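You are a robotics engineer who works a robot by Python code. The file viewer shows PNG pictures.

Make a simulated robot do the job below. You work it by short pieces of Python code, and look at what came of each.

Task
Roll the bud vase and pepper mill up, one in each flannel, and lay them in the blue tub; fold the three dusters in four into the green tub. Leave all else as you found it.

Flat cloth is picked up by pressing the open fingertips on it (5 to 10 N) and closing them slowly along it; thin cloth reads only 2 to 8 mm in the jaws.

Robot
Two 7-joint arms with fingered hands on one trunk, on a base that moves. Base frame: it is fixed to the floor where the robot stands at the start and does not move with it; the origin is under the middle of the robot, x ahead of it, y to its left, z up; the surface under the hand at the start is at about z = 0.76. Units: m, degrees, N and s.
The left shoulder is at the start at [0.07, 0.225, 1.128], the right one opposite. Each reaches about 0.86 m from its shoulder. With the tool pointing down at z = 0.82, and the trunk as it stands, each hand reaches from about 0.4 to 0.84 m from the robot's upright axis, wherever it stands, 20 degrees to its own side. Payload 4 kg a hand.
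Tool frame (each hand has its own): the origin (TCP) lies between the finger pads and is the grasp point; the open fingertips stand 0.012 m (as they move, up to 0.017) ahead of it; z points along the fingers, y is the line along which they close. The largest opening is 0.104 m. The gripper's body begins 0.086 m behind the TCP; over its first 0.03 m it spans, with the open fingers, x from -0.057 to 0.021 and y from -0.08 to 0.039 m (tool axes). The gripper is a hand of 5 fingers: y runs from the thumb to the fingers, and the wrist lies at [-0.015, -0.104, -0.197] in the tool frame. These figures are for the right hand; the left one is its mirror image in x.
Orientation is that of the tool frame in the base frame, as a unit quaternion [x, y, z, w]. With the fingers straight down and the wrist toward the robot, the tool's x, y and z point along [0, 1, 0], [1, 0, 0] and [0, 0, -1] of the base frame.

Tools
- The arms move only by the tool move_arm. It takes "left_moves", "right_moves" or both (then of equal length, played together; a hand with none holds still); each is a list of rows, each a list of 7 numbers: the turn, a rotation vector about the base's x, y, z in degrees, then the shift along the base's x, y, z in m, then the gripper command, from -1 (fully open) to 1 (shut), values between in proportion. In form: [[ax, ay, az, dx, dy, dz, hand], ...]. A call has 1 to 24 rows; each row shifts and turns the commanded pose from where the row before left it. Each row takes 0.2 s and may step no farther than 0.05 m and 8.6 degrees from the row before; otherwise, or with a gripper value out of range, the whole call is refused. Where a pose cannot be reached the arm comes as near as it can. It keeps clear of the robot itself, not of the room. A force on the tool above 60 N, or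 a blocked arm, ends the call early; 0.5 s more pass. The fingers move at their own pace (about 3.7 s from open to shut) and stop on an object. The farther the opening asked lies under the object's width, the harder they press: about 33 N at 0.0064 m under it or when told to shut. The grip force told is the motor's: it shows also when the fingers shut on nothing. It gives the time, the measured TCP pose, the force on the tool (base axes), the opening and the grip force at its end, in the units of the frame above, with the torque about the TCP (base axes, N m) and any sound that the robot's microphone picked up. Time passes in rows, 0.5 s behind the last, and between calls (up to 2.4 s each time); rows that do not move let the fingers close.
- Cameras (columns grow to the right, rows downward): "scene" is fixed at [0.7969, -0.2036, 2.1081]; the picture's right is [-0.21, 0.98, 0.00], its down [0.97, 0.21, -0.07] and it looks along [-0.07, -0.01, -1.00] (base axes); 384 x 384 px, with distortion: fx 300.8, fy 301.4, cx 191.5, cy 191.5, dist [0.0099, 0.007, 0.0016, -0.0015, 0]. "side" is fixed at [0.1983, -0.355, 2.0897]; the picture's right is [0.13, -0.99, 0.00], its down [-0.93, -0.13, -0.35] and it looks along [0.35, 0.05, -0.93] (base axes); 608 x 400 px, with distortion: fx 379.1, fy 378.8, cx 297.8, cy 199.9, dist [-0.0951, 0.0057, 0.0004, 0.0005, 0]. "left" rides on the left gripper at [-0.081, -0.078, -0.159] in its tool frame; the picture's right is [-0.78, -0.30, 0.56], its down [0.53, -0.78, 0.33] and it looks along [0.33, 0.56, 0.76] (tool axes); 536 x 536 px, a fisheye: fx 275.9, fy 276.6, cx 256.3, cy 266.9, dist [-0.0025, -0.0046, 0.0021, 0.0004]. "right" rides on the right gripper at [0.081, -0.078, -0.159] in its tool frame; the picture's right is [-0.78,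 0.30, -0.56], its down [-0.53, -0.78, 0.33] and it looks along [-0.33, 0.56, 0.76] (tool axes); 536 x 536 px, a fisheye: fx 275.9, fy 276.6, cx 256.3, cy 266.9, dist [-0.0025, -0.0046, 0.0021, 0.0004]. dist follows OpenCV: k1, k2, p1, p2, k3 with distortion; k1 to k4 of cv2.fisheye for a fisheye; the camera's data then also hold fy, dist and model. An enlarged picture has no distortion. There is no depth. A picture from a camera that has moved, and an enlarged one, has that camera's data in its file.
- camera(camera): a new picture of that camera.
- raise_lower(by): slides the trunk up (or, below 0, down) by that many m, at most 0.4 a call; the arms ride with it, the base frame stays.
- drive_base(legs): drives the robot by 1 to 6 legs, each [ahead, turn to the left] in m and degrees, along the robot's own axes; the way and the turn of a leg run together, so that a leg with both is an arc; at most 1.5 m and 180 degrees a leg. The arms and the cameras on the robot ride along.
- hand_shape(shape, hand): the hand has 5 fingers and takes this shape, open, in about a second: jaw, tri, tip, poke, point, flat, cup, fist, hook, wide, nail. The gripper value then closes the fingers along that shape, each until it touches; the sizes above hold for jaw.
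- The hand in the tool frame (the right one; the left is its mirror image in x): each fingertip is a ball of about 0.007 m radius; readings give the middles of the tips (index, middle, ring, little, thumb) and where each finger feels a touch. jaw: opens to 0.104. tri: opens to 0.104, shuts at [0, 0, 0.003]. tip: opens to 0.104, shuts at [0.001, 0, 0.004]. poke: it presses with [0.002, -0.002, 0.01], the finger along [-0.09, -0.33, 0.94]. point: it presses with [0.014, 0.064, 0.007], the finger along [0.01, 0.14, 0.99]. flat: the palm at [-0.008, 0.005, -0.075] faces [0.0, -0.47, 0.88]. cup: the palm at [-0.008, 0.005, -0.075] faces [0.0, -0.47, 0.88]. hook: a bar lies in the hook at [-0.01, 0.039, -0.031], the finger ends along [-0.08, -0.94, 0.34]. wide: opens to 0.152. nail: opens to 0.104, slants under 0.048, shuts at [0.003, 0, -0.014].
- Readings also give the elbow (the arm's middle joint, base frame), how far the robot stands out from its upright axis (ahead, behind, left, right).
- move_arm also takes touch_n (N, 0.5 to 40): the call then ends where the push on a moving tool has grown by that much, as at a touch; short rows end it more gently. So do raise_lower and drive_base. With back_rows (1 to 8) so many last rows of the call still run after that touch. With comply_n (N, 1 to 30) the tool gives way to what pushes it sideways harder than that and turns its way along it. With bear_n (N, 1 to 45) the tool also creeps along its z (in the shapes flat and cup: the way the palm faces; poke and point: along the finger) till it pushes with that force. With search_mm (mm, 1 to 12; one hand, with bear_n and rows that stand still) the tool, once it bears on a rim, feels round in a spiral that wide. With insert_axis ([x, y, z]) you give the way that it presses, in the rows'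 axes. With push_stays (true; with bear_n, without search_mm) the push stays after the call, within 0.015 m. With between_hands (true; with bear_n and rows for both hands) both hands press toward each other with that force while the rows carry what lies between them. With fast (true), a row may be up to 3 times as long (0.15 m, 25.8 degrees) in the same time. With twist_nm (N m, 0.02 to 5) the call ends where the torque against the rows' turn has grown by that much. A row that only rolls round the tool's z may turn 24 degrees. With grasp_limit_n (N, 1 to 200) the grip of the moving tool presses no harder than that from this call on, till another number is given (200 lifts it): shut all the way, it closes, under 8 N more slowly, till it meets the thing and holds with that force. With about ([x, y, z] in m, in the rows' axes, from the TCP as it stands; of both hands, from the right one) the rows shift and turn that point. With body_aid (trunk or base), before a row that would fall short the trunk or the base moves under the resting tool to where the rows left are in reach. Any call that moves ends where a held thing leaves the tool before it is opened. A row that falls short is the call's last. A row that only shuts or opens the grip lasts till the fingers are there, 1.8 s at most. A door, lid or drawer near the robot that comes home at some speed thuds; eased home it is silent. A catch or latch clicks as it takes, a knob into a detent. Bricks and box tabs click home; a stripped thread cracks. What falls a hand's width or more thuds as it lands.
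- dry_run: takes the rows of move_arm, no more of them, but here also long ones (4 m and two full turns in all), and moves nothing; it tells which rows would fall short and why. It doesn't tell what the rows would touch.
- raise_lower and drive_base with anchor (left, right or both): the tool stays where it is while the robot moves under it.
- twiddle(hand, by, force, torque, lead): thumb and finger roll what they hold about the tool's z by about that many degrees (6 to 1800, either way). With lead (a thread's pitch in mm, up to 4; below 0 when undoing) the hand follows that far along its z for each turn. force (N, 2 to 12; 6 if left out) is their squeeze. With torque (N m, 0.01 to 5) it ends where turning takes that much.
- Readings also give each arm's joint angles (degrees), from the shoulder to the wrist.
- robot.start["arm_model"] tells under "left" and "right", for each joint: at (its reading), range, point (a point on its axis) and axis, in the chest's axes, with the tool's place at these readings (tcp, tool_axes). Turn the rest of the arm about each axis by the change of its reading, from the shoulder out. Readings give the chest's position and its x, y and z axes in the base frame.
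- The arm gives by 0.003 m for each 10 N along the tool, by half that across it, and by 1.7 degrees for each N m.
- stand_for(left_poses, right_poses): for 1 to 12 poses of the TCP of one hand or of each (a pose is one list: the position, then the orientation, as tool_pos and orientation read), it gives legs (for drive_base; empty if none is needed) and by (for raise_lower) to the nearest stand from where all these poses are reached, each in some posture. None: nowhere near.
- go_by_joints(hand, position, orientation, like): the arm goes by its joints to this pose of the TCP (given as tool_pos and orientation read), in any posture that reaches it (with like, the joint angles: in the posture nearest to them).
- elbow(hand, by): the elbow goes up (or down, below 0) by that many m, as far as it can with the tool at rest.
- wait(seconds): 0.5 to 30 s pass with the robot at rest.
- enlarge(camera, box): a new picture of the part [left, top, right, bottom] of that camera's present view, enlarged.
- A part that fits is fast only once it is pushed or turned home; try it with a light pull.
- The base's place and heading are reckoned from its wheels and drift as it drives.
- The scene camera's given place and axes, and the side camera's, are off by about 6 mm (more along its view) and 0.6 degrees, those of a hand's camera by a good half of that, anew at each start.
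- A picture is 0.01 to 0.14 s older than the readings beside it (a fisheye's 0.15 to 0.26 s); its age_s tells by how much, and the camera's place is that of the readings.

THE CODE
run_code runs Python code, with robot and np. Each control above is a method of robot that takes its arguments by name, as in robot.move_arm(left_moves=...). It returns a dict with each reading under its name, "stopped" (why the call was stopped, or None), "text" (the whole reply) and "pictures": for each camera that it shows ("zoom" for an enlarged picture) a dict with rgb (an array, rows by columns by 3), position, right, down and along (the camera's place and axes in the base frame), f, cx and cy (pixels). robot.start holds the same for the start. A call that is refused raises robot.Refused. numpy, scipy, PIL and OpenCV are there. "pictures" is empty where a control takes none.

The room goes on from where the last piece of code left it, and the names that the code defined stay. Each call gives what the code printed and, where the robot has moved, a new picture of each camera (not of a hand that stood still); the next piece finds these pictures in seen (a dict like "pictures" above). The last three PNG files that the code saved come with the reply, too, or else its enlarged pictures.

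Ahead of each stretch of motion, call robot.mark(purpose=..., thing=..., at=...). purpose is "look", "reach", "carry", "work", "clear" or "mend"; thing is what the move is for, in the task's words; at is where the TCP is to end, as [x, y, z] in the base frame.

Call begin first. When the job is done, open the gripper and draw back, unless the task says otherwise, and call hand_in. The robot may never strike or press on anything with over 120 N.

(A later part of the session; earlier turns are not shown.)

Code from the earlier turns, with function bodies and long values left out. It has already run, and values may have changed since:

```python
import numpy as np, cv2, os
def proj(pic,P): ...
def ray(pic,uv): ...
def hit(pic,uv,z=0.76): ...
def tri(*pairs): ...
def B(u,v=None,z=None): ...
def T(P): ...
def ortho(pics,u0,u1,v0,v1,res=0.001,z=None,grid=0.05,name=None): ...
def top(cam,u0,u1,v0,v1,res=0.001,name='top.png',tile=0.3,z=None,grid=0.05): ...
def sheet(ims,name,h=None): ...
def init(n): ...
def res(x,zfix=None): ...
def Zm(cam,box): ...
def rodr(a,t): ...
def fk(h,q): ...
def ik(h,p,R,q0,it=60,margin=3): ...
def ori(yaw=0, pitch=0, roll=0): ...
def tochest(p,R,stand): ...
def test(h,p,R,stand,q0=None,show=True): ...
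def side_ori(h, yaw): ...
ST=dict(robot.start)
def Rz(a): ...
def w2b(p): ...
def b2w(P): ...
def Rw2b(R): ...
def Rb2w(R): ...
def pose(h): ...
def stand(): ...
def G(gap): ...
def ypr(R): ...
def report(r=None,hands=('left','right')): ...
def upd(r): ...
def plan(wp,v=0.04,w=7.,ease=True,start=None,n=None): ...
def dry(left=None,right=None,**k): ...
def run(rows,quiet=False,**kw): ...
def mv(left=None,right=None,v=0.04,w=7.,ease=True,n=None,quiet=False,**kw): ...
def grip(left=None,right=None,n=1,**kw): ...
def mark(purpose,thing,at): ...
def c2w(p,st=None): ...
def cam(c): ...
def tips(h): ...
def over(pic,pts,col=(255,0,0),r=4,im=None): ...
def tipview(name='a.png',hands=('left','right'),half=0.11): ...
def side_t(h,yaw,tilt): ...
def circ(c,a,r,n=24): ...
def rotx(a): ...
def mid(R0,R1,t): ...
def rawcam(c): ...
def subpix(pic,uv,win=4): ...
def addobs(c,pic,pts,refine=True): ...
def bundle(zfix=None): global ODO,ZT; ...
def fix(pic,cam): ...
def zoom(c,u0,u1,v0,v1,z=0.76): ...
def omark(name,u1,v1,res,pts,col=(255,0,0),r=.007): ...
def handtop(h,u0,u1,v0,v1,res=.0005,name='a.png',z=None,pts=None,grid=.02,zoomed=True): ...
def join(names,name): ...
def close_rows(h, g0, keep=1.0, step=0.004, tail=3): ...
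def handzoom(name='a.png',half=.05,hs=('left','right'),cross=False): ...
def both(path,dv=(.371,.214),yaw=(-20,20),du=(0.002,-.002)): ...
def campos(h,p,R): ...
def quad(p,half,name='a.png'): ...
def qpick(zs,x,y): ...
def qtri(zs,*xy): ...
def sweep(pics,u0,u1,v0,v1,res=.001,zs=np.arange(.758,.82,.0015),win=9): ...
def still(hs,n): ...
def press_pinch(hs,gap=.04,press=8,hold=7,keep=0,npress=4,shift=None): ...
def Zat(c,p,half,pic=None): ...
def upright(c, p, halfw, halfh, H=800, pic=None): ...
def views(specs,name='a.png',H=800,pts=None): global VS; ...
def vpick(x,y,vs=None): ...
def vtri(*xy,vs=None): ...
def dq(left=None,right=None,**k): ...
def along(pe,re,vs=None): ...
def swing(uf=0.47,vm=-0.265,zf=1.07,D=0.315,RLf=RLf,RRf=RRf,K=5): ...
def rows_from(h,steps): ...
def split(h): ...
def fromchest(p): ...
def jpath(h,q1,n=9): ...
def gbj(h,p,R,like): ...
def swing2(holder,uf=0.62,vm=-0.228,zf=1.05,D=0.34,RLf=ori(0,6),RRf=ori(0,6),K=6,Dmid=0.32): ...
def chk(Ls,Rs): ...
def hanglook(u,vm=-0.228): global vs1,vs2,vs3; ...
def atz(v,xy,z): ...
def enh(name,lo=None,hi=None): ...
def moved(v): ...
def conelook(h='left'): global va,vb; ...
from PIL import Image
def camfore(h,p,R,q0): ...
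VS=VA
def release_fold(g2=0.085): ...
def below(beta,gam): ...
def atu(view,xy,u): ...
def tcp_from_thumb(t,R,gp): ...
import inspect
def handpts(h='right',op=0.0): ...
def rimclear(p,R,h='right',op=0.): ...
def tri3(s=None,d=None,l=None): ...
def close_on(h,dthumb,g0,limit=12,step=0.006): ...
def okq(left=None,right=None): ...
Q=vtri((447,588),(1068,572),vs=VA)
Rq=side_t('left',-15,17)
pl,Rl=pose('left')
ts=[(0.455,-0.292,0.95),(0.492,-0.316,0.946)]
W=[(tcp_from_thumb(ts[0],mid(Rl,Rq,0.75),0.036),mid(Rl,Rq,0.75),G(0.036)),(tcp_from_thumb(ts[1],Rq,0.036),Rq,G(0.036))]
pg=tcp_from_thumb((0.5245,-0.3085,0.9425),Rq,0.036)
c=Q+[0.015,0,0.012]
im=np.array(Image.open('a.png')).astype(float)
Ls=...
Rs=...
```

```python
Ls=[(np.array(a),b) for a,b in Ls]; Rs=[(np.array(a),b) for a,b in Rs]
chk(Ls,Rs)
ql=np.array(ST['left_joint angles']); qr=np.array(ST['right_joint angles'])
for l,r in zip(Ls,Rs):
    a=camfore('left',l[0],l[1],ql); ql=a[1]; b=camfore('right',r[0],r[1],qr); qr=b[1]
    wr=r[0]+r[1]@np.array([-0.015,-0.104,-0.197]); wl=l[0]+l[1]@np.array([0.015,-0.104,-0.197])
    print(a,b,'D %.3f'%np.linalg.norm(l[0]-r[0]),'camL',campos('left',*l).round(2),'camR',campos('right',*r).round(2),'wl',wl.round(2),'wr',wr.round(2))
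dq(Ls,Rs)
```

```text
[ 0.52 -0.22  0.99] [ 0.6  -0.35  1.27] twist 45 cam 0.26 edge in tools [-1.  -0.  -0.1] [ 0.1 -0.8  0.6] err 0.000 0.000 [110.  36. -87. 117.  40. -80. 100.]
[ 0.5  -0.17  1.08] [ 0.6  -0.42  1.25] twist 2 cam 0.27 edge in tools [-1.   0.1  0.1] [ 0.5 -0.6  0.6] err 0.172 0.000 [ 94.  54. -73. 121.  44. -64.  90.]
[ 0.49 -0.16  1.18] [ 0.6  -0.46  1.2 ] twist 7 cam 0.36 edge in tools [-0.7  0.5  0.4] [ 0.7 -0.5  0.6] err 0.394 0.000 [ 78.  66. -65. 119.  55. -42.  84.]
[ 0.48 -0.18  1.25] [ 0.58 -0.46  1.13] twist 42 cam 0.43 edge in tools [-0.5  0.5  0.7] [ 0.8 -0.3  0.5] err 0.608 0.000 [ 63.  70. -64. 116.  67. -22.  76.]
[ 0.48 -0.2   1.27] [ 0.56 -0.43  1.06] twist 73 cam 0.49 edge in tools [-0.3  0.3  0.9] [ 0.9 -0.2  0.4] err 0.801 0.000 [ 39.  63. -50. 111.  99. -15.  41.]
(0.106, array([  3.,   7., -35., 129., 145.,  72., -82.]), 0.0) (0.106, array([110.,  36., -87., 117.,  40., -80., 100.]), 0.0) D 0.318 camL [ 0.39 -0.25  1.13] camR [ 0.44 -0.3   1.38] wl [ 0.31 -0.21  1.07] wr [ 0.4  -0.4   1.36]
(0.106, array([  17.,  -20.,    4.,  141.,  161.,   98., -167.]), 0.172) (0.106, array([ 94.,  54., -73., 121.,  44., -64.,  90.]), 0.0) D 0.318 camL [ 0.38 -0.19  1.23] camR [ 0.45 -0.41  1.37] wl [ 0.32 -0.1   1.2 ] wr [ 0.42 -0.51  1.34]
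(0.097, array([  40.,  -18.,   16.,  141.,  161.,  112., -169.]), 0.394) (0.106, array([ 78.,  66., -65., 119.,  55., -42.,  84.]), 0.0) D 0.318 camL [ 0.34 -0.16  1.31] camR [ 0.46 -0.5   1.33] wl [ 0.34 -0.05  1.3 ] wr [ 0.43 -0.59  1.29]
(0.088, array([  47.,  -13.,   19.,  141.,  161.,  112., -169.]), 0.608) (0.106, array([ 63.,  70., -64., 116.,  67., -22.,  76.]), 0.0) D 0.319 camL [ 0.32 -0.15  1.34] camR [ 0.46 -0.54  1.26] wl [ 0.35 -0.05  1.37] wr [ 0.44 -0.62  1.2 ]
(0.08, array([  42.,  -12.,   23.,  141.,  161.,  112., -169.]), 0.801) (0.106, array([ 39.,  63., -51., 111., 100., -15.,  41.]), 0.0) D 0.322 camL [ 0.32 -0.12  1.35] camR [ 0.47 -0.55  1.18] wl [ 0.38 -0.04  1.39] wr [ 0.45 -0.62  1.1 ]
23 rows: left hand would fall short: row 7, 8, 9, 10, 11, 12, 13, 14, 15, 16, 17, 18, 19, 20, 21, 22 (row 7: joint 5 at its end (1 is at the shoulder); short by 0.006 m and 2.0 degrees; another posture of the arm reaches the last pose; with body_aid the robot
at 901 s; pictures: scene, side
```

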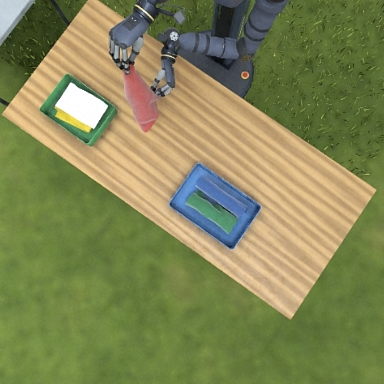

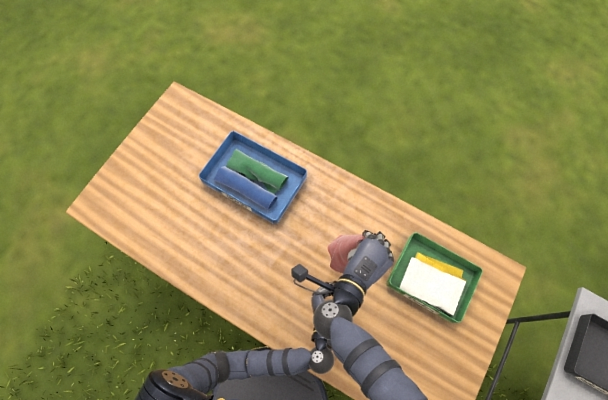

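```python
P=[np.array(x) for x in ((0.515,-0.235,0.985),(0.505,-0.185,1.07),(0.495,-0.17,1.17),(0.485,-0.18,1.245),(0.48,-0.20,1.27))]
cands={
'a':((45,5,-70),(15,10,-58),(-15,25,-32),(-45,32,-5),(-70,30,15)),
'b':((45,15,-70),(15,30,-55),(-15,42,-30),(-45,40,-5),(-70,30,15)),
'c':((40,10,-70),(5,22,-58),(-25,35,-32),(-50,35,-5),(-70,30,15)),
'd':((45,20,-68),(15,40,-50),(-20,50,-25),(-48,45,-3),(-70,35,15)),
'e':((35,5,-72),(-5,12,-62),(-35,28,-38),(-55,35,-8),(-70,32,12)),
'f':((35,15,-72),(-5,30,-60),(-35,45,-35),(-55,42,-8),(-70,32,12)),
}
for k,c in cands.items():
    L=[(a,ori(*b)) for a,b in zip(P,c)]
    o,t=okq(left=L); print(k,o,'' if o else t[:170])
    if o: chk(L,Rs)
```

```text
a False 23 rows: left hand would fall short: row 12, 13, 14, 15 (row 12: joint 3, 5 at its end (1 is at the shoulder); short by 0.019 m and 6.0 degrees; another posture of the ar
b False 22 rows: left hand would fall short: row 17 (row 17: joint 3, 5 at its end (1 is at the shoulder); short by 0.012 m and 3.0 degrees; another posture of the arm reaches th
c True 
[ 0.52 -0.24  0.98] [ 0.6  -0.35  1.27] twist 37 cam 0.30 edge in tools [-1.   0.1  0.1] [ 0.1 -0.8  0.6] err 0.000 0.000 [110.  36. -87. 117.  40. -80. 100.]
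[ 0.5  -0.18  1.07] [ 0.6  -0.42  1.25] twist 1 cam 0.37 edge in tools [-0.8  0.4  0.4] [ 0.4 -0.7  0.6] err 0.000 0.000 [ 94.  54. -73. 121.  44. -64.  90.]
[ 0.5  -0.17  1.17] [ 0.6  -0.46  1.2 ] twist 22 cam 0.43 edge in tools [-0.4  0.6  0.6] [ 0.7 -0.5  0.6] err 0.000 0.000 [ 78.  66. -65. 119.  55. -42.  84.]
[ 0.48 -0.18  1.25] [ 0.58 -0.46  1.13] twist 49 cam 0.47 edge in tools [-0.3  0.5  0.8] [ 0.8 -0.3  0.5] err 0.000 0.000 [ 63.  70. -64. 116.  67. -22.  76.]
[ 0.48 -0.2   1.27] [ 0.56 -0.43  1.06] twist 73 cam 0.49 edge in tools [-0.3  0.3  0.9] [ 0.9 -0.2  0.4] err 0.000 0.000 [ 39.  63. -50. 111.  99. -15.  41.]
d True 
[ 0.52 -0.24  0.98] [ 0.6  -0.35  1.27] twist 46 cam 0.31 edge in tools [-1.   0.2  0.1] [ 0.1 -0.8  0.6] err 0.000 0.000 [110.  36. -87. 117.  40. -80. 100.]
[ 0.5  -0.18  1.07] [ 0.6  -0.42  1.25] twist 23 cam 0.36 edge in tools [-0.8  0.4  0.4] [ 0.4 -0.7  0.6] err 0.000 0.000 [ 94.  54. -73. 121.  44. -64.  90.]
[ 0.5  -0.17  1.17] [ 0.6  -0.46  1.2 ] twist 36 cam 0.42 edge in tools [-0.5  0.5  0.7] [ 0.7 -0.5  0.6] err 0.000 0.000 [ 78.  66. -65. 119.  55. -42.  84.]
[ 0.48 -0.18  1.25] [ 0.58 -0.46  1.13] twist 52 cam 0.47 edge in tools [-0.3  0.3  0.9] [ 0.8 -0.3  0.5] err 0.000 0.000 [ 63.  70. -64. 116.  67. -22.  76.]
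[ 0.48 -0.2   1.27] [ 0.56 -0.43  1.06] twist 73 cam 0.49 edge in tools [-0.3  0.2  0.9] [ 0.9 -0.2  0.4] err 0.000 0.000 [ 39.  63. -50. 111.  99. -15.  41.]
e True 
[ 0.52 -0.24  0.98] [ 0.6  -0.35  1.27] twist 31 cam 0.31 edge in tools [-1.   0.1  0.2] [ 0.1 -0.8  0.6] err 0.000 0.000 [110.  36. -87. 117.  40. -80. 100.]
[ 0.5  -0.18  1.07] [ 0.6  -0.42  1.25] twist -14 cam 0.38 edge in tools [-0.8  0.5  0.4] [ 0.4 -0.7  0.6] err 0.000 0.000 [ 94.  54. -73. 121.  44. -64.  90.]
[ 0.5  -0.17  1.17] [ 0.6  -0.46  1.2 ] twist 18 cam 0.45 edge in tools [-0.3  0.8  0.6] [ 0.7 -0.5  0.6] err 0.000 0.000 [ 78.  66. -65. 119.  55. -42.  84.]
[ 0.48 -0.18  1.25] [ 0.58 -0.46  1.13] twist 54 cam 0.48 edge in tools [-0.1  0.5  0.8] [ 0.8 -0.3  0.5] err 0.000 0.000 [ 63.  70. -64. 116.  67. -22.  76.]
[ 0.48 -0.2   1.27] [ 0.56 -0.43  1.06] twist 73 cam 0.49 edge in tools [-0.2  0.3  0.9] [ 0.9 -0.2  0.4] err 0.000 0.000 [ 39.  63. -50. 111.  99. -15.  41.]
f True 
[ 0.52 -0.24  0.98] [ 0.6  -0.35  1.27] twist 35 cam 0.32 edge in tools [-1.   0.2  0.2] [ 0.1 -0.8  0.6] err 0.000 0.000 [110.  36. -87. 117.  40. -80. 100.]
[ 0.5  -0.18  1.07] [ 0.6  -0.42  1.25] twist 5 cam 0.40 edge in tools [-0.6  0.6  0.5] [ 0.4 -0.7  0.6] err 0.000 0.000 [ 94.  54. -73. 121.  44. -64.  90.]
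[ 0.5  -0.17  1.17] [ 0.6  -0.46  1.2 ] twist 38 cam 0.47 edge in tools [-0.2  0.6  0.7] [ 0.7 -0.5  0.6] err 0.000 0.000 [ 78.  66. -65. 119.  55. -42.  84.]
[ 0.48 -0.18  1.25] [ 0.58 -0.46  1.13] twist 56 cam 0.49 edge in tools [-0.1  0.4  0.9] [ 0.8 -0.3  0.5] err 0.000 0.000 [ 63.  70. -64. 116.  67. -22.  76.]
[ 0.48 -0.2   1.27] [ 0.56 -0.43  1.06] twist 73 cam 0.49 edge in tools [-0.2  0.3  0.9] [ 0.9 -0.2  0.4] err 0.000 0.000 [ 39.  63. -50. 111.  99. -15.  41.]
at 901 s; pictures: scene, side
```

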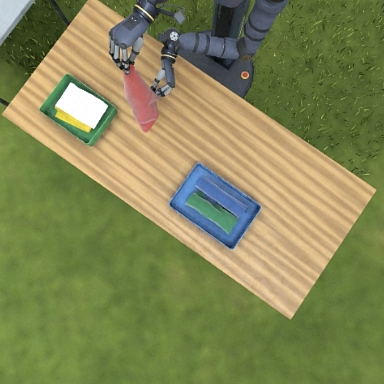

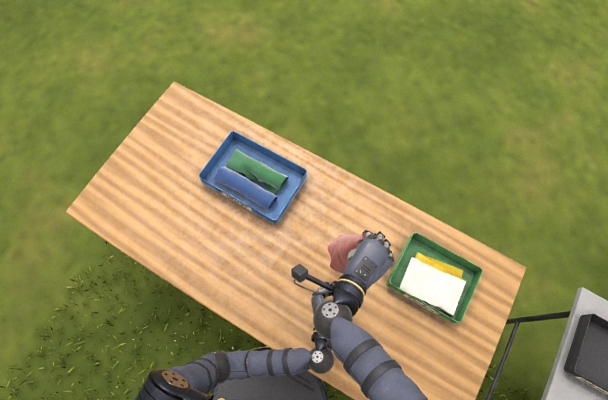

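```python
Ls=[(a,ori(*b)) for a,b in zip(P,cands['c'])]
Rs=[(np.array(a),b) for a,b in [((0.60,-0.35,1.265),ori(-12,33,24)),((0.595,-0.425,1.24),ori(-10,28,38)),((0.585,-0.465,1.19),ori(-8,20,55)),((0.57,-0.46,1.12),ori(-5,12,70)),((0.545,-0.415,1.04),ori(0,5,80))]]
print([round(float(np.linalg.norm(l[0]-r[0])),3) for l,r in zip(Ls,Rs)])
if dq(Ls,Rs):
    mark('work','red duster',Ls[-1][0])
    mv(left=Ls,right=Rs,v=0.03,w=7.5)
```

```text
[0.314, 0.308, 0.309, 0.318, 0.321]
23 rows: every row is in reach
left p [ 0.48   -0.2005  1.2698] ypr [-69.5  30.   14.9] F [-2.1  0.9 -2.9] gap 0.0000 gf 11.8 q [ 142.   60. -120.  121.  128.  -24.  -24.] elb [0.18 0.2  1.36]
right p [ 0.5452 -0.4149  1.0404] ypr [-0.1  4.9 79.9] F [-4.4  0.3  0.8] gap 0.0000 gf 12.1 q [ 45.  63. -67. 109.  18.   8. 127.] elb [ 0.21 -0.82  1.12]
  > left joints allow a turn about the tool's z of: [180.0, -10.0]
  > right joints allow a turn about the tool's z of: [40.0, -350.0]
at 906 s; pictures: scene, right, left, side
```

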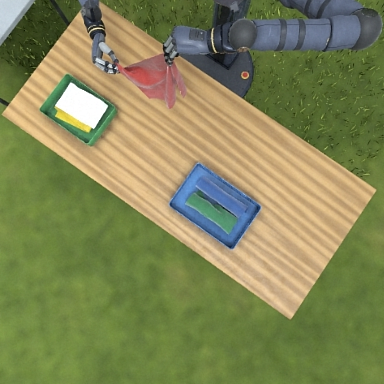

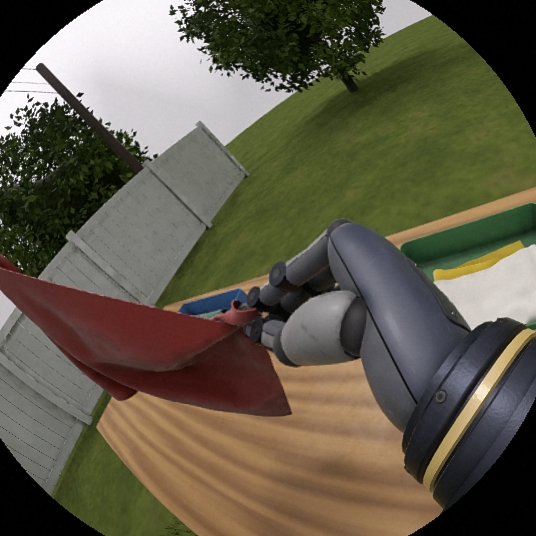

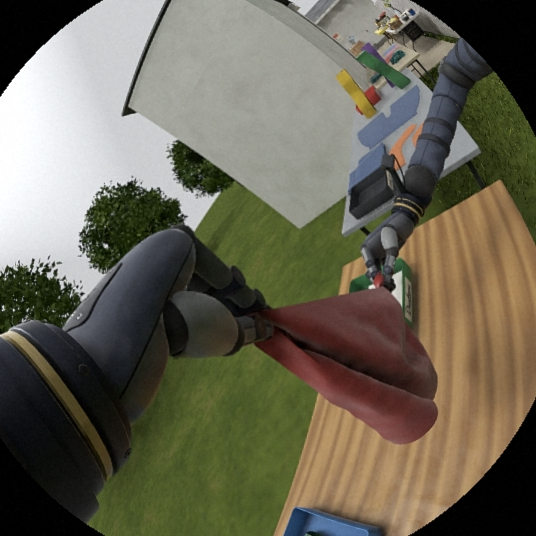

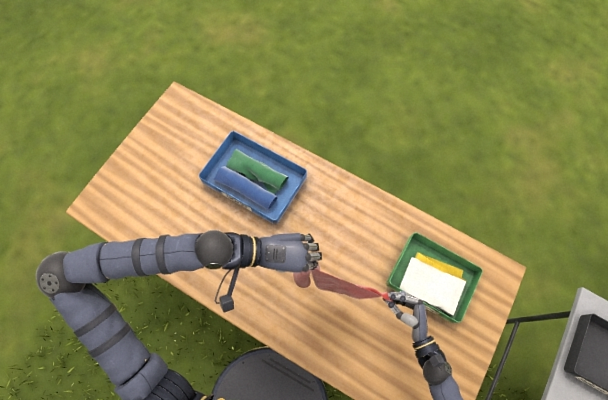

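```python
c=np.array([0.51,-0.29,1.03])
views([('right',c,0.2,0.24),('left',c,0.18,0.2)],'a.png',700)
views([('scene',c,0.22,0.2),('side',c,0.22,0.2)],'b.png',650)
```

```text
[583, 629]
[715, 715]
at 908 s; pictures: a.png, b.png
```

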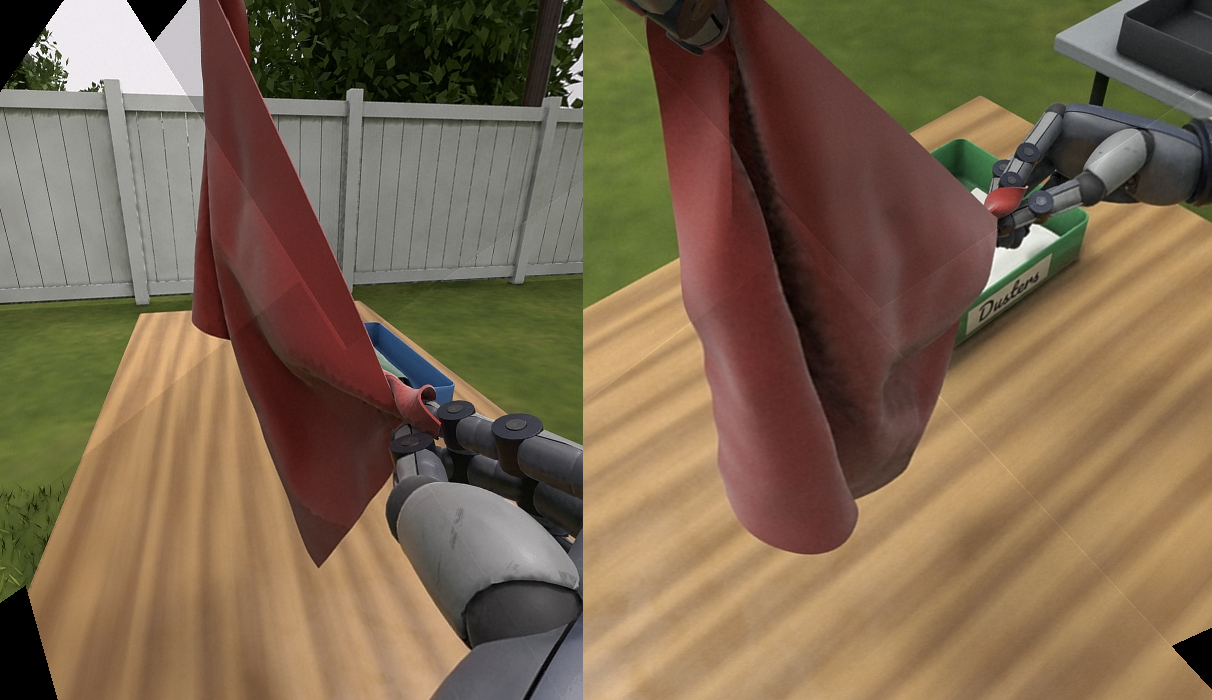

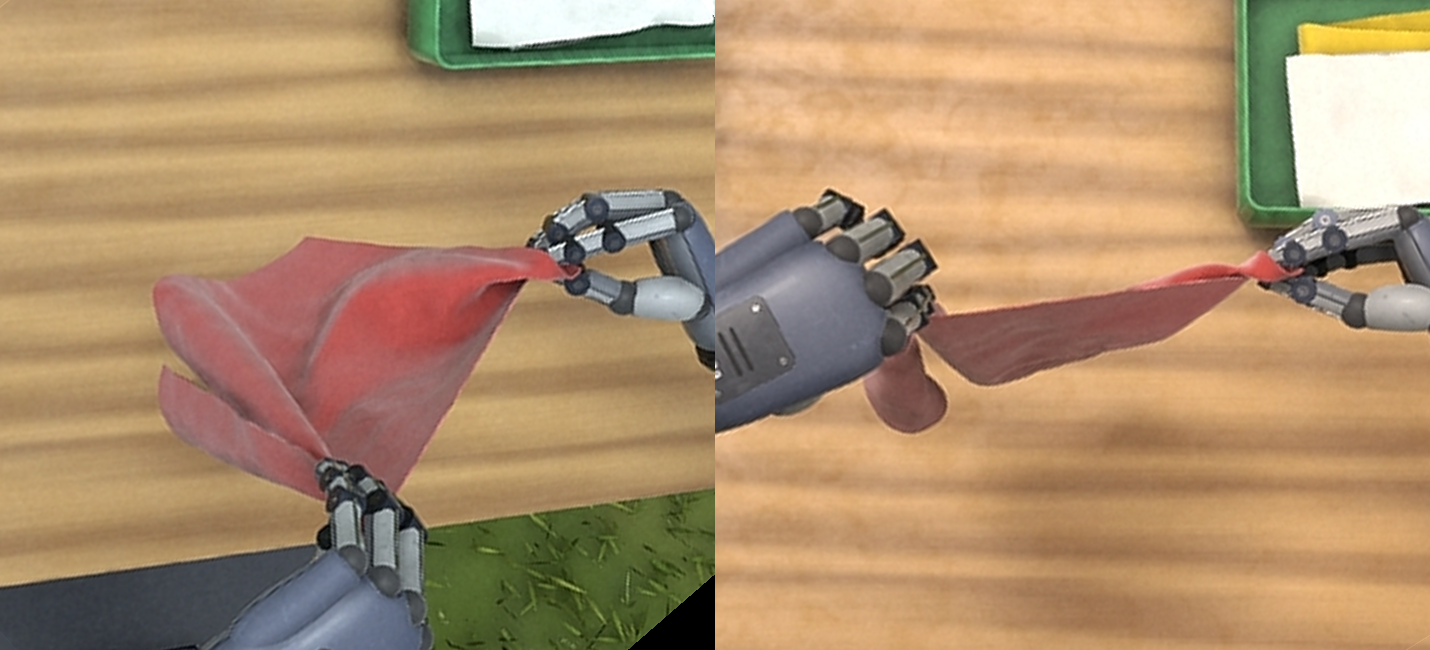

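```python
p,R=pose('right')
R2=ori(0,3,78)
W=[((0.535,-0.335,0.975),R2,None)]
W2=[((0.535,-0.338,0.975),R2,G(0.036)),((0.533,-0.40,0.965),R2,G(0.036)),((0.53,-0.42,0.94),R2,G(0.036))]
if dq(right=W+W2):
    mark('carry','red duster',W[-1][0])
    r1=plan({'right':W},v=0.02)['right']
    r2=np.array([[0,0,0,0,0,0,G(0.036)]]*3)
    r3=plan({'right':W2},v=0.018,start={'right':(np.array(W[0][0]),R2)})['right']
    run({'right':r1},quiet=True)
    mark('clear','red duster',W2[-1][0])
    run({'right':np.vstack([r2,r3])})
```

```text
7 rows: every row is in reach
right p [ 0.5294 -0.4203  0.9399] ypr [ 0.3  3.3 78. ] F [-4.7  1.5  0.8] gap 0.0345 gf 0.1 q [ 31.  58. -62. 100.  13.  15. 122.] elb [ 0.2  -0.8   1.07]
  > right joints allow a turn about the tool's z of: [50.0, -340.0]
at 914 s; pictures: scene, right, side
```

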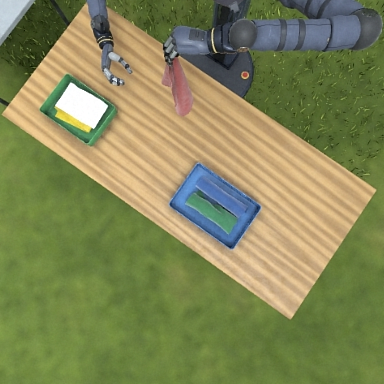

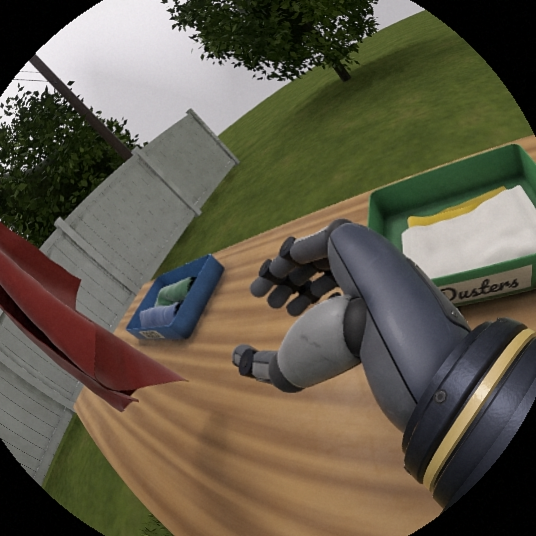

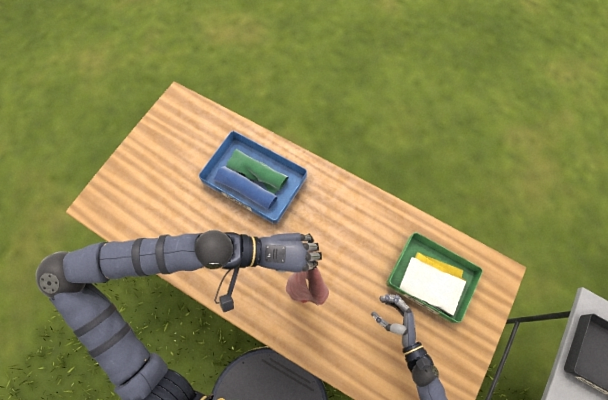

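```python
c=np.array([0.49,-0.23,0.97])
views([('right',c,0.14,0.19),('left',c,0.13,0.13)],'a.png',700)
VA=list(VS)
views([('scene',c,0.15,0.15),('side',c,0.15,0.15)],'b.png',650)
VB=list(VS)
```

```text
[515, 700]
[650, 650]
at 919 s; pictures: a.png, b.png
```

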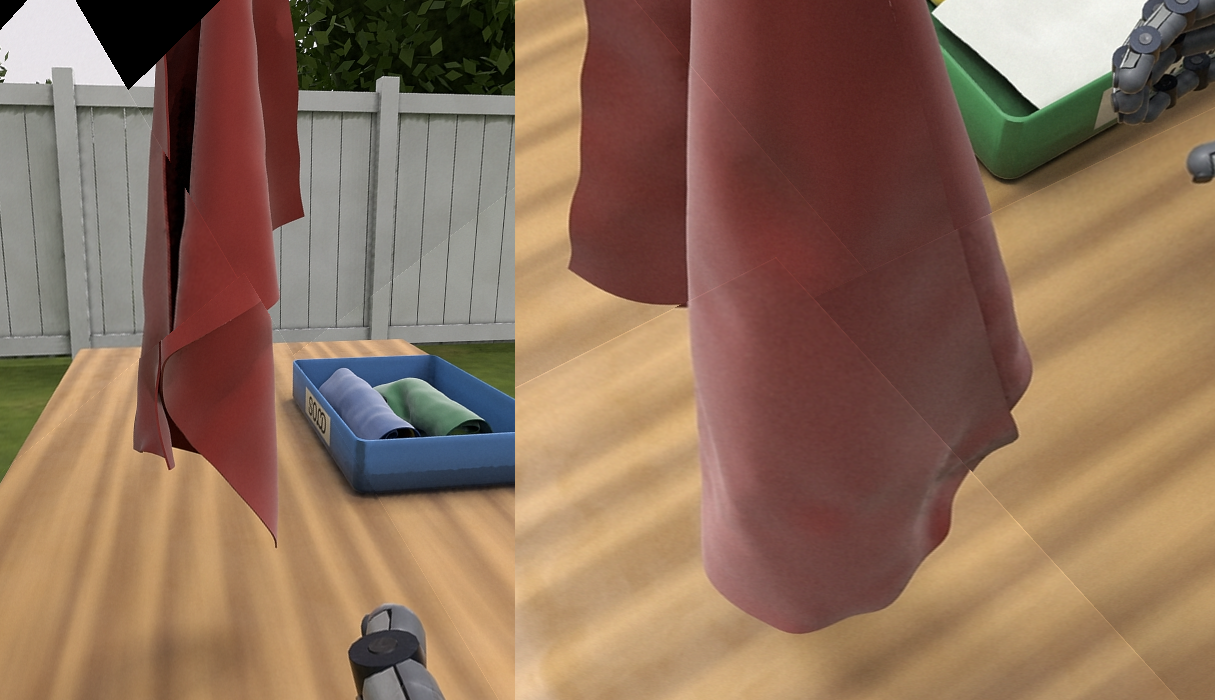

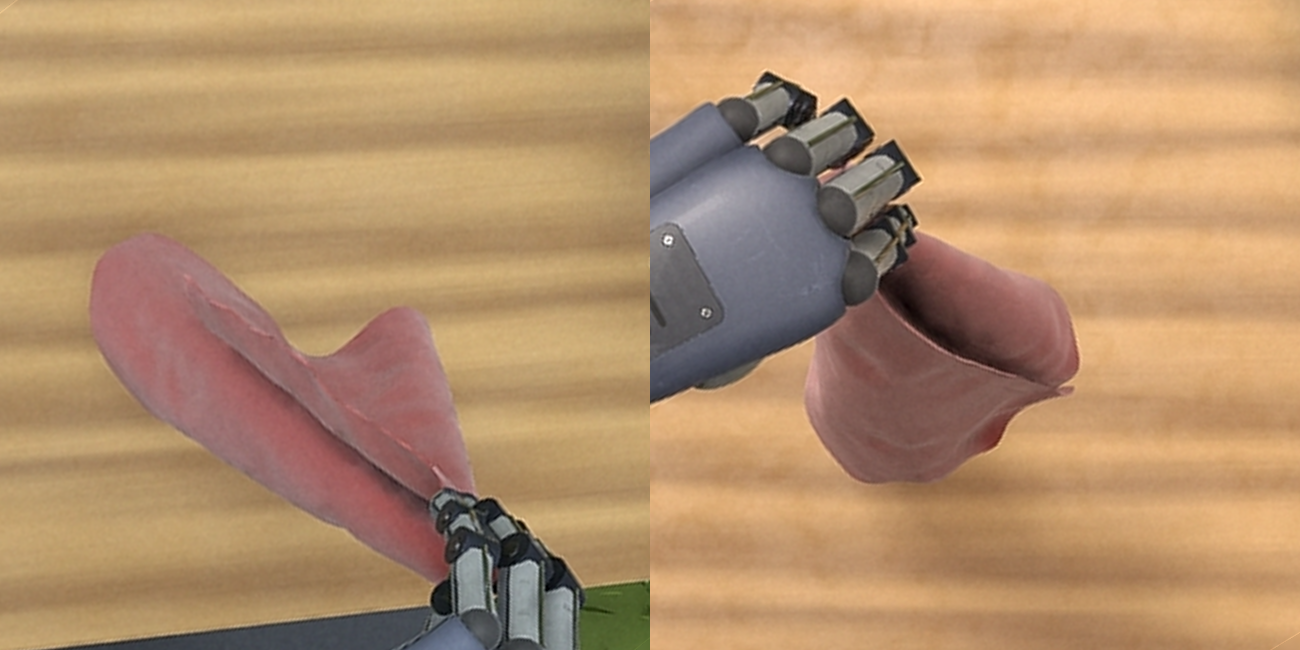

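```python
Pc=vtri((171,468),(1017,436),vs=VA)
c=Pc+[0,0.015,0.02]
views([('right',c,0.045,0.055),('left',c,0.045,0.055),('side',c,0.045,0.055)],'a.png',680,pts=[Pc])
VA=list(VS)
im=np.array(Image.open('a.png')).astype(float); Image.fromarray((255*(im/255)**0.7).astype(np.uint8)).save('a.png')
print(campos('right',*pose('right')),campos('left',*pose('left')))
```

```text
[ 0.4434 -0.2734  0.9234] [0.0014 0.0014]
[556, 556, 556]
[ 0.4458 -0.5594  1.0476] [ 0.3217 -0.1162  1.346 ]
at 919 s; pictures: a.png
```

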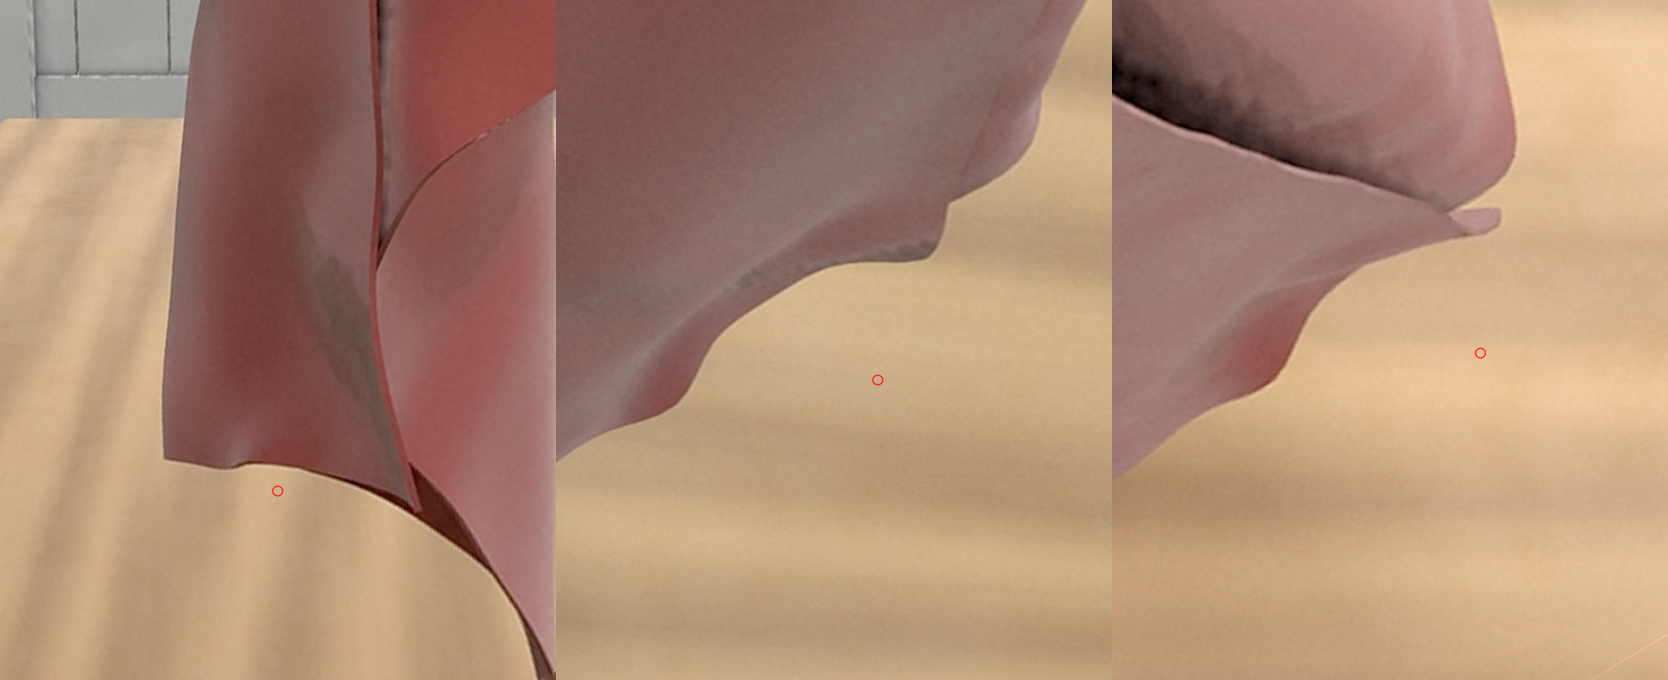

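```python
P1=vtri((418,510),(947,205),vs=VA); P2=vtri((418,510),(1501,210),vs=VA)
c=P1+[0,0.015,0.02]
views([('right',c,0.045,0.055),('left',c,0.045,0.055),('side',c,0.045,0.055)],'a.png',680,pts=[P1])
VA=list(VS)
im=np.array(Image.open('a.png')).astype(float); Image.fromarray((255*(im/255)**0.7).astype(np.uint8)).save('a.png')
```

```text
[ 0.4696 -0.2848  0.927 ] [0.0051 0.0051]
[ 0.4663 -0.2769  0.9217] [0.0009 0.0009]
[556, 556, 556]
at 919 s; pictures: a.png
```

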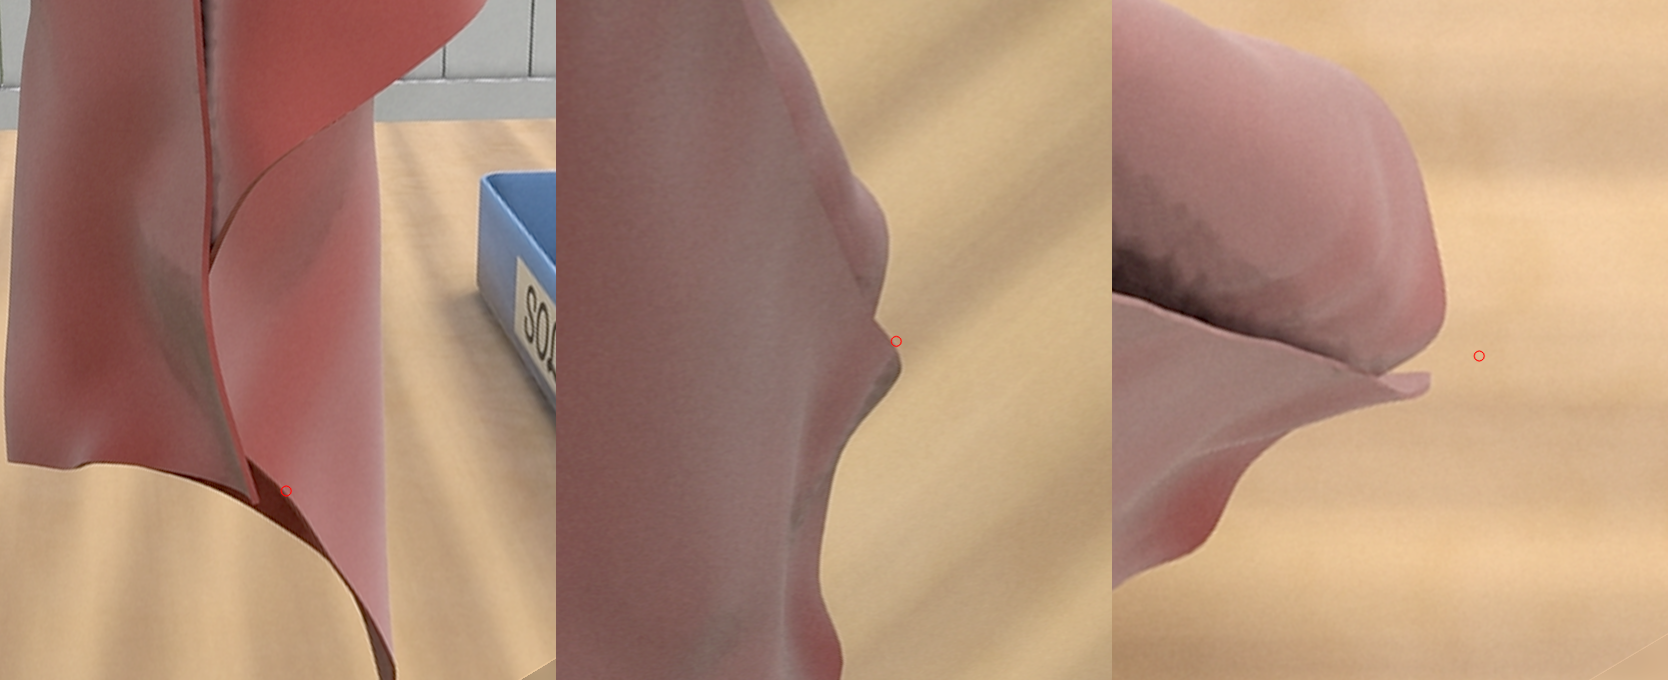

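```python
Pc=vtri((257,502),(1429,373),vs=VA); Pl=vtri((257,502),(897,358),vs=VA)
print('short'); ES=along([(235,490),(215,483),(190,477),(160,470),(130,465)],[(1429,373),(1428,390),(1415,398),(1380,402),(1330,415),(1290,428),(1250,465),(1230,505),(1215,535)],vs=VA)
print('short L'); along([(235,490),(215,483),(190,477),(160,470),(130,465)],[(897,358),(900,372),(880,400),(850,435),(833,470),(825,520),(820,570)],vs=VA)
print('long'); along([(243,455),(228,400),(213,340),(208,280),(210,200)],[(897,358),(876,320),(850,260),(820,200),(790,120),(750,30)],vs=VA)
```

```text
[ 0.4665 -0.2767  0.9216] [0.0009 0.0009]
[ 0.4664 -0.2833  0.925 ] [0.0014 0.0014]
short
(235, 490) [ 0.4625 -0.2679  0.9199] [0. 0.]
(215, 483) [ 0.4598 -0.2568  0.9164] [0. 0.]
(190, 477) [ 0.4557 -0.2502  0.9148] [0.0001 0.0001]
(160, 470) [ 0.4505 -0.2459  0.9146] [0.0001 0.0001]
(130, 465) [ 0.4452 -0.2434  0.9146] [0. 0.]
short L
(235, 490) [ 0.463  -0.2632  0.9178] [0.0001 0.0001]
(215, 483) [ 0.4597 -0.2586  0.9172] [0. 0.]
(190, 477) [ 0.4557 -0.2535  0.9163] [0.0001 0.0001]
(160, 470) [ 0.4513 -0.2491  0.9162] [0.0008 0.0008]
(130, 465) [ 0.4483 -0.2486  0.9179] [0.0032 0.0032]
long
(243, 455) [ 0.4642 -0.2806  0.9319] [0.0011 0.0011]
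(228, 400) [ 0.4617 -0.2774  0.94  ] [0.0007 0.0007]
(213, 340) [ 0.4591 -0.2739  0.9488] [0.0002 0.0002]
(208, 280) [ 0.4585 -0.2712  0.9579] [0.0001 0.0001]
(210, 200) [ 0.4592 -0.2682  0.9702] [0.0002 0.0002]
at 919 s; pictures: none, as the robot has not moved
```

```python
Rp=side_t('right',108,13); g0=0.028
tt=np.array([0.4405,-0.2665,0.931]); pg=tcp_from_thumb(tt,Rp,g0)
W=[(pg-0.055*Rp[:,2]+[-0.002,0,-0.008],Rp,G(g0)),(pg,Rp,G(g0))]
print(pg,camfore('right',pg,Rp,np.array(ST['right_joint angles'])))
if dq(right=W):
    mark('reach','red duster',pg)
    mv(right=W,v=0.018,w=6)
    c=np.array([0.458,-0.262,0.937]); T_=tips('right'); print(T_)
    views([('right',c,0.04,0.045),('left',c,0.04,0.045),('side',c,0.04,0.045)],'a.png',640,pts=[T_[0],T_[4]])
    VA=list(VS)
    im=np.array(Image.open('a.png')).astype(float); Image.fromarray((255*(im/255)**0.7).astype(np.uint8)).save('a.png')
```

```text
[ 0.4619 -0.2626  0.9317] (0.106, array([ 52.,  44., -90., 102.,  31.,  10., 107.]), 0.0)
6 rows: every row is in reach
right p [ 0.4615 -0.2623  0.9315] ypr [17.8 -0.2 76.7] F [-3.7 -0.6 -0.6] gap 0.0284 gf 0.1 q [ 48.  43. -84. 102.   6.   8. 129.] elb [ 0.28 -0.74  1.06]
  > right joints allow a turn about the tool's z of: [60.0, -340.0]
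[[ 0.4801 -0.2515  0.9365]
 [ 0.4808 -0.2542  0.92  ]
 [ 0.4832 -0.2623  0.9048]
 [ 0.4916 -0.2756  0.8924]
 [ 0.4399 -0.2659  0.9302]]
[568, 568, 568]
at 922 s; pictures: scene, right, side, a.png
```

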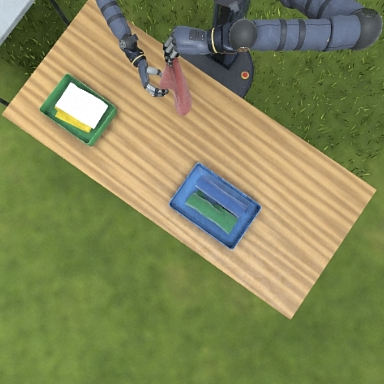

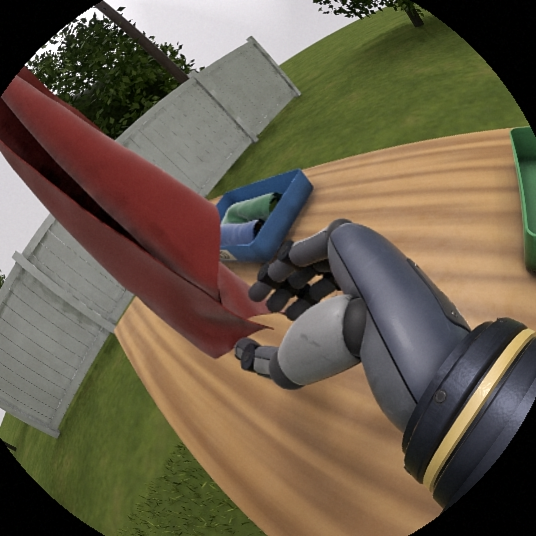

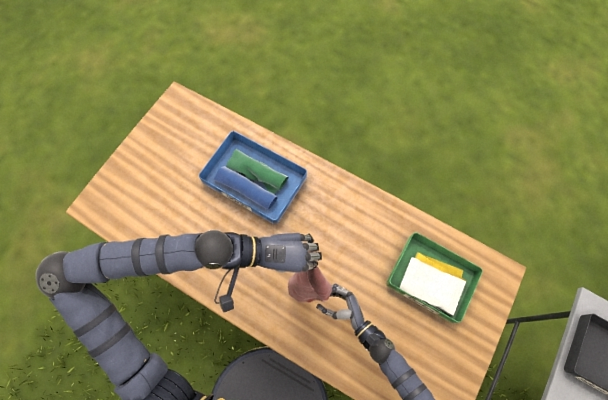

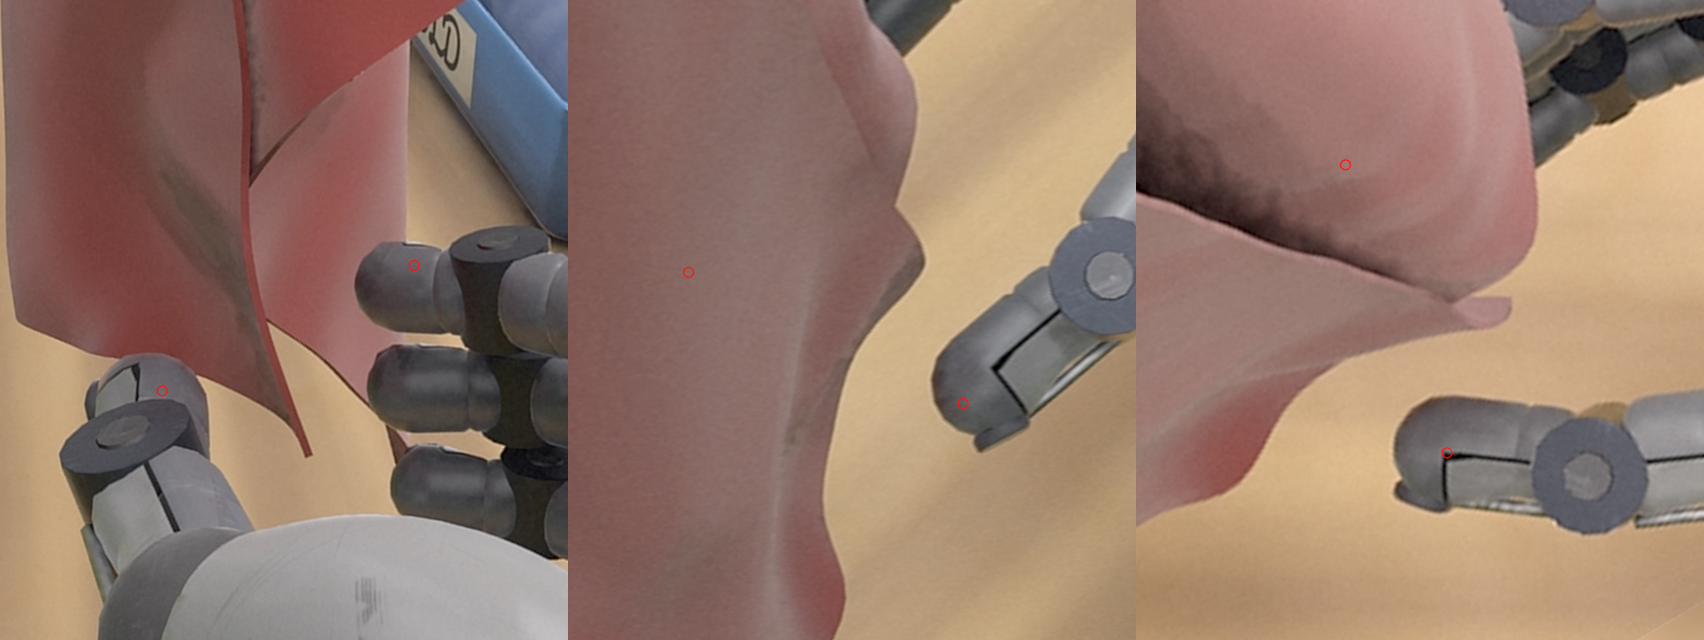

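```python
p,R=pose('right')
a=vtri((308,457),(1510,298),vs=VA); b=vtri((308,457),(920,250),vs=VA)
print((R.T@(a-p)).round(4),(R.T@(b-p)).round(4))
for xy in ((290,420),(255,395),(215,378)):
    e=along([xy],[(1510,298),(1508,318),(1495,328),(1450,332),(1400,345),(1340,362),(1300,400),(1275,440),(1245,480)],vs=VA)[0]; print((R.T@(e-p)).round(4))
```

```text
[ 0.4609 -0.2748  0.9223] [0.002 0.002]
[ 0.4596 -0.2802  0.9279] [0.0021 0.0021]
[-0.0117 -0.0043 -0.0093] [-0.0073 -0.0072 -0.0152]
(290, 420) [ 0.458  -0.2665  0.9223] [0. 0.]
[-0.0097 -0.0045 -0.0007]
(255, 395) [ 0.4552 -0.2539  0.9175] [0. 0.]
[-0.0114 -0.0034  0.0129]
(215, 378) [ 0.4501 -0.2461  0.9156] [0.0001 0.0001]
[-0.0111 -0.0059  0.022 ]
at 922 s; pictures: none, as the robot has not moved
```

```python
mark('reach','red duster',p)
close_on('right',0.007*R[:,1]+0.002*R[:,0]+0.002*R[:,2],0.028)
T_=tips('right')
c=np.array([0.455,-0.262,0.937])
views([('right',c,0.04,0.045),('left',c,0.04,0.045),('side',c,0.04,0.045)],'a.png',640,pts=[T_[0],T_[4]])
im=np.array(Image.open('a.png')).astype(float); Image.fromarray((255*(im/255)**0.7).astype(np.uint8)).save('a.png')
Ls,Rs=swing2('left',uf=0.615,vm=-0.2285,zf=1.05,D=0.345)
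chk(Ls,Rs); dq(Ls,Rs)
```

```text
right p [ 0.4548 -0.2616  0.9331] ypr [17.8 -0.2 76.7] F [-4.3 -0.5 -0.3] gap 0.0000 gf 11.5 q [ 47.  44. -84. 104.   6.   7. 129.] elb [ 0.28 -0.74  1.06]
  > right joints allow a turn about the tool's z of: [60.0, -350.0]
[568, 568, 568]
[ 0.5  -0.16  1.27] [ 0.48 -0.3   0.97] twist 75 cam 0.40 edge in tools [-0.4 -0.2  0.9] [ 1.   0.2 -0.1] err 0.000 0.000 [ 65.  51. -94. 112.  43.  -7.  98.]
[ 0.53 -0.13  1.27] [ 0.51 -0.33  1.01] twist 59 cam 0.37 edge in tools [-0.6  0.   0.8] [ 1.   0.2 -0.1] err 0.000 0.000 [ 67.  53. -82. 117.  60. -29.  81.]
[ 0.55 -0.11  1.25] [ 0.53 -0.35  1.04] twist 42 cam 0.33 edge in tools [-0.7  0.1  0.7] [ 1.   0.1 -0. ] err 0.000 0.000 [ 70.  51. -72. 117.  61. -49.  77.]
[ 0.57 -0.09  1.19] [ 0.56 -0.37  1.05] twist 25 cam 0.27 edge in tools [-0.9  0.2  0.5] [ 1.   0.1 -0. ] err 0.000 0.000 [ 74.  47. -72. 115.  57. -63.  75.]
[ 0.59 -0.07  1.13] [ 0.59 -0.39  1.05] twist 10 cam 0.23 edge in tools [-1.   0.1  0.3] [ 1.   0.1 -0. ] err 0.000 0.000 [ 80.  42. -77. 111.  52. -72.  74.]
[ 0.62 -0.06  1.05] [ 0.62 -0.4   1.05] twist 0 cam 0.18 edge in tools [-1.  0. -0.] [ 1.  0. -0.] err 0.000 0.000 [ 87.  36. -85. 105.  48. -80.  73.]
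13 rows: every row is in reach
at 926 s; pictures: scene, right, side, a.png
```

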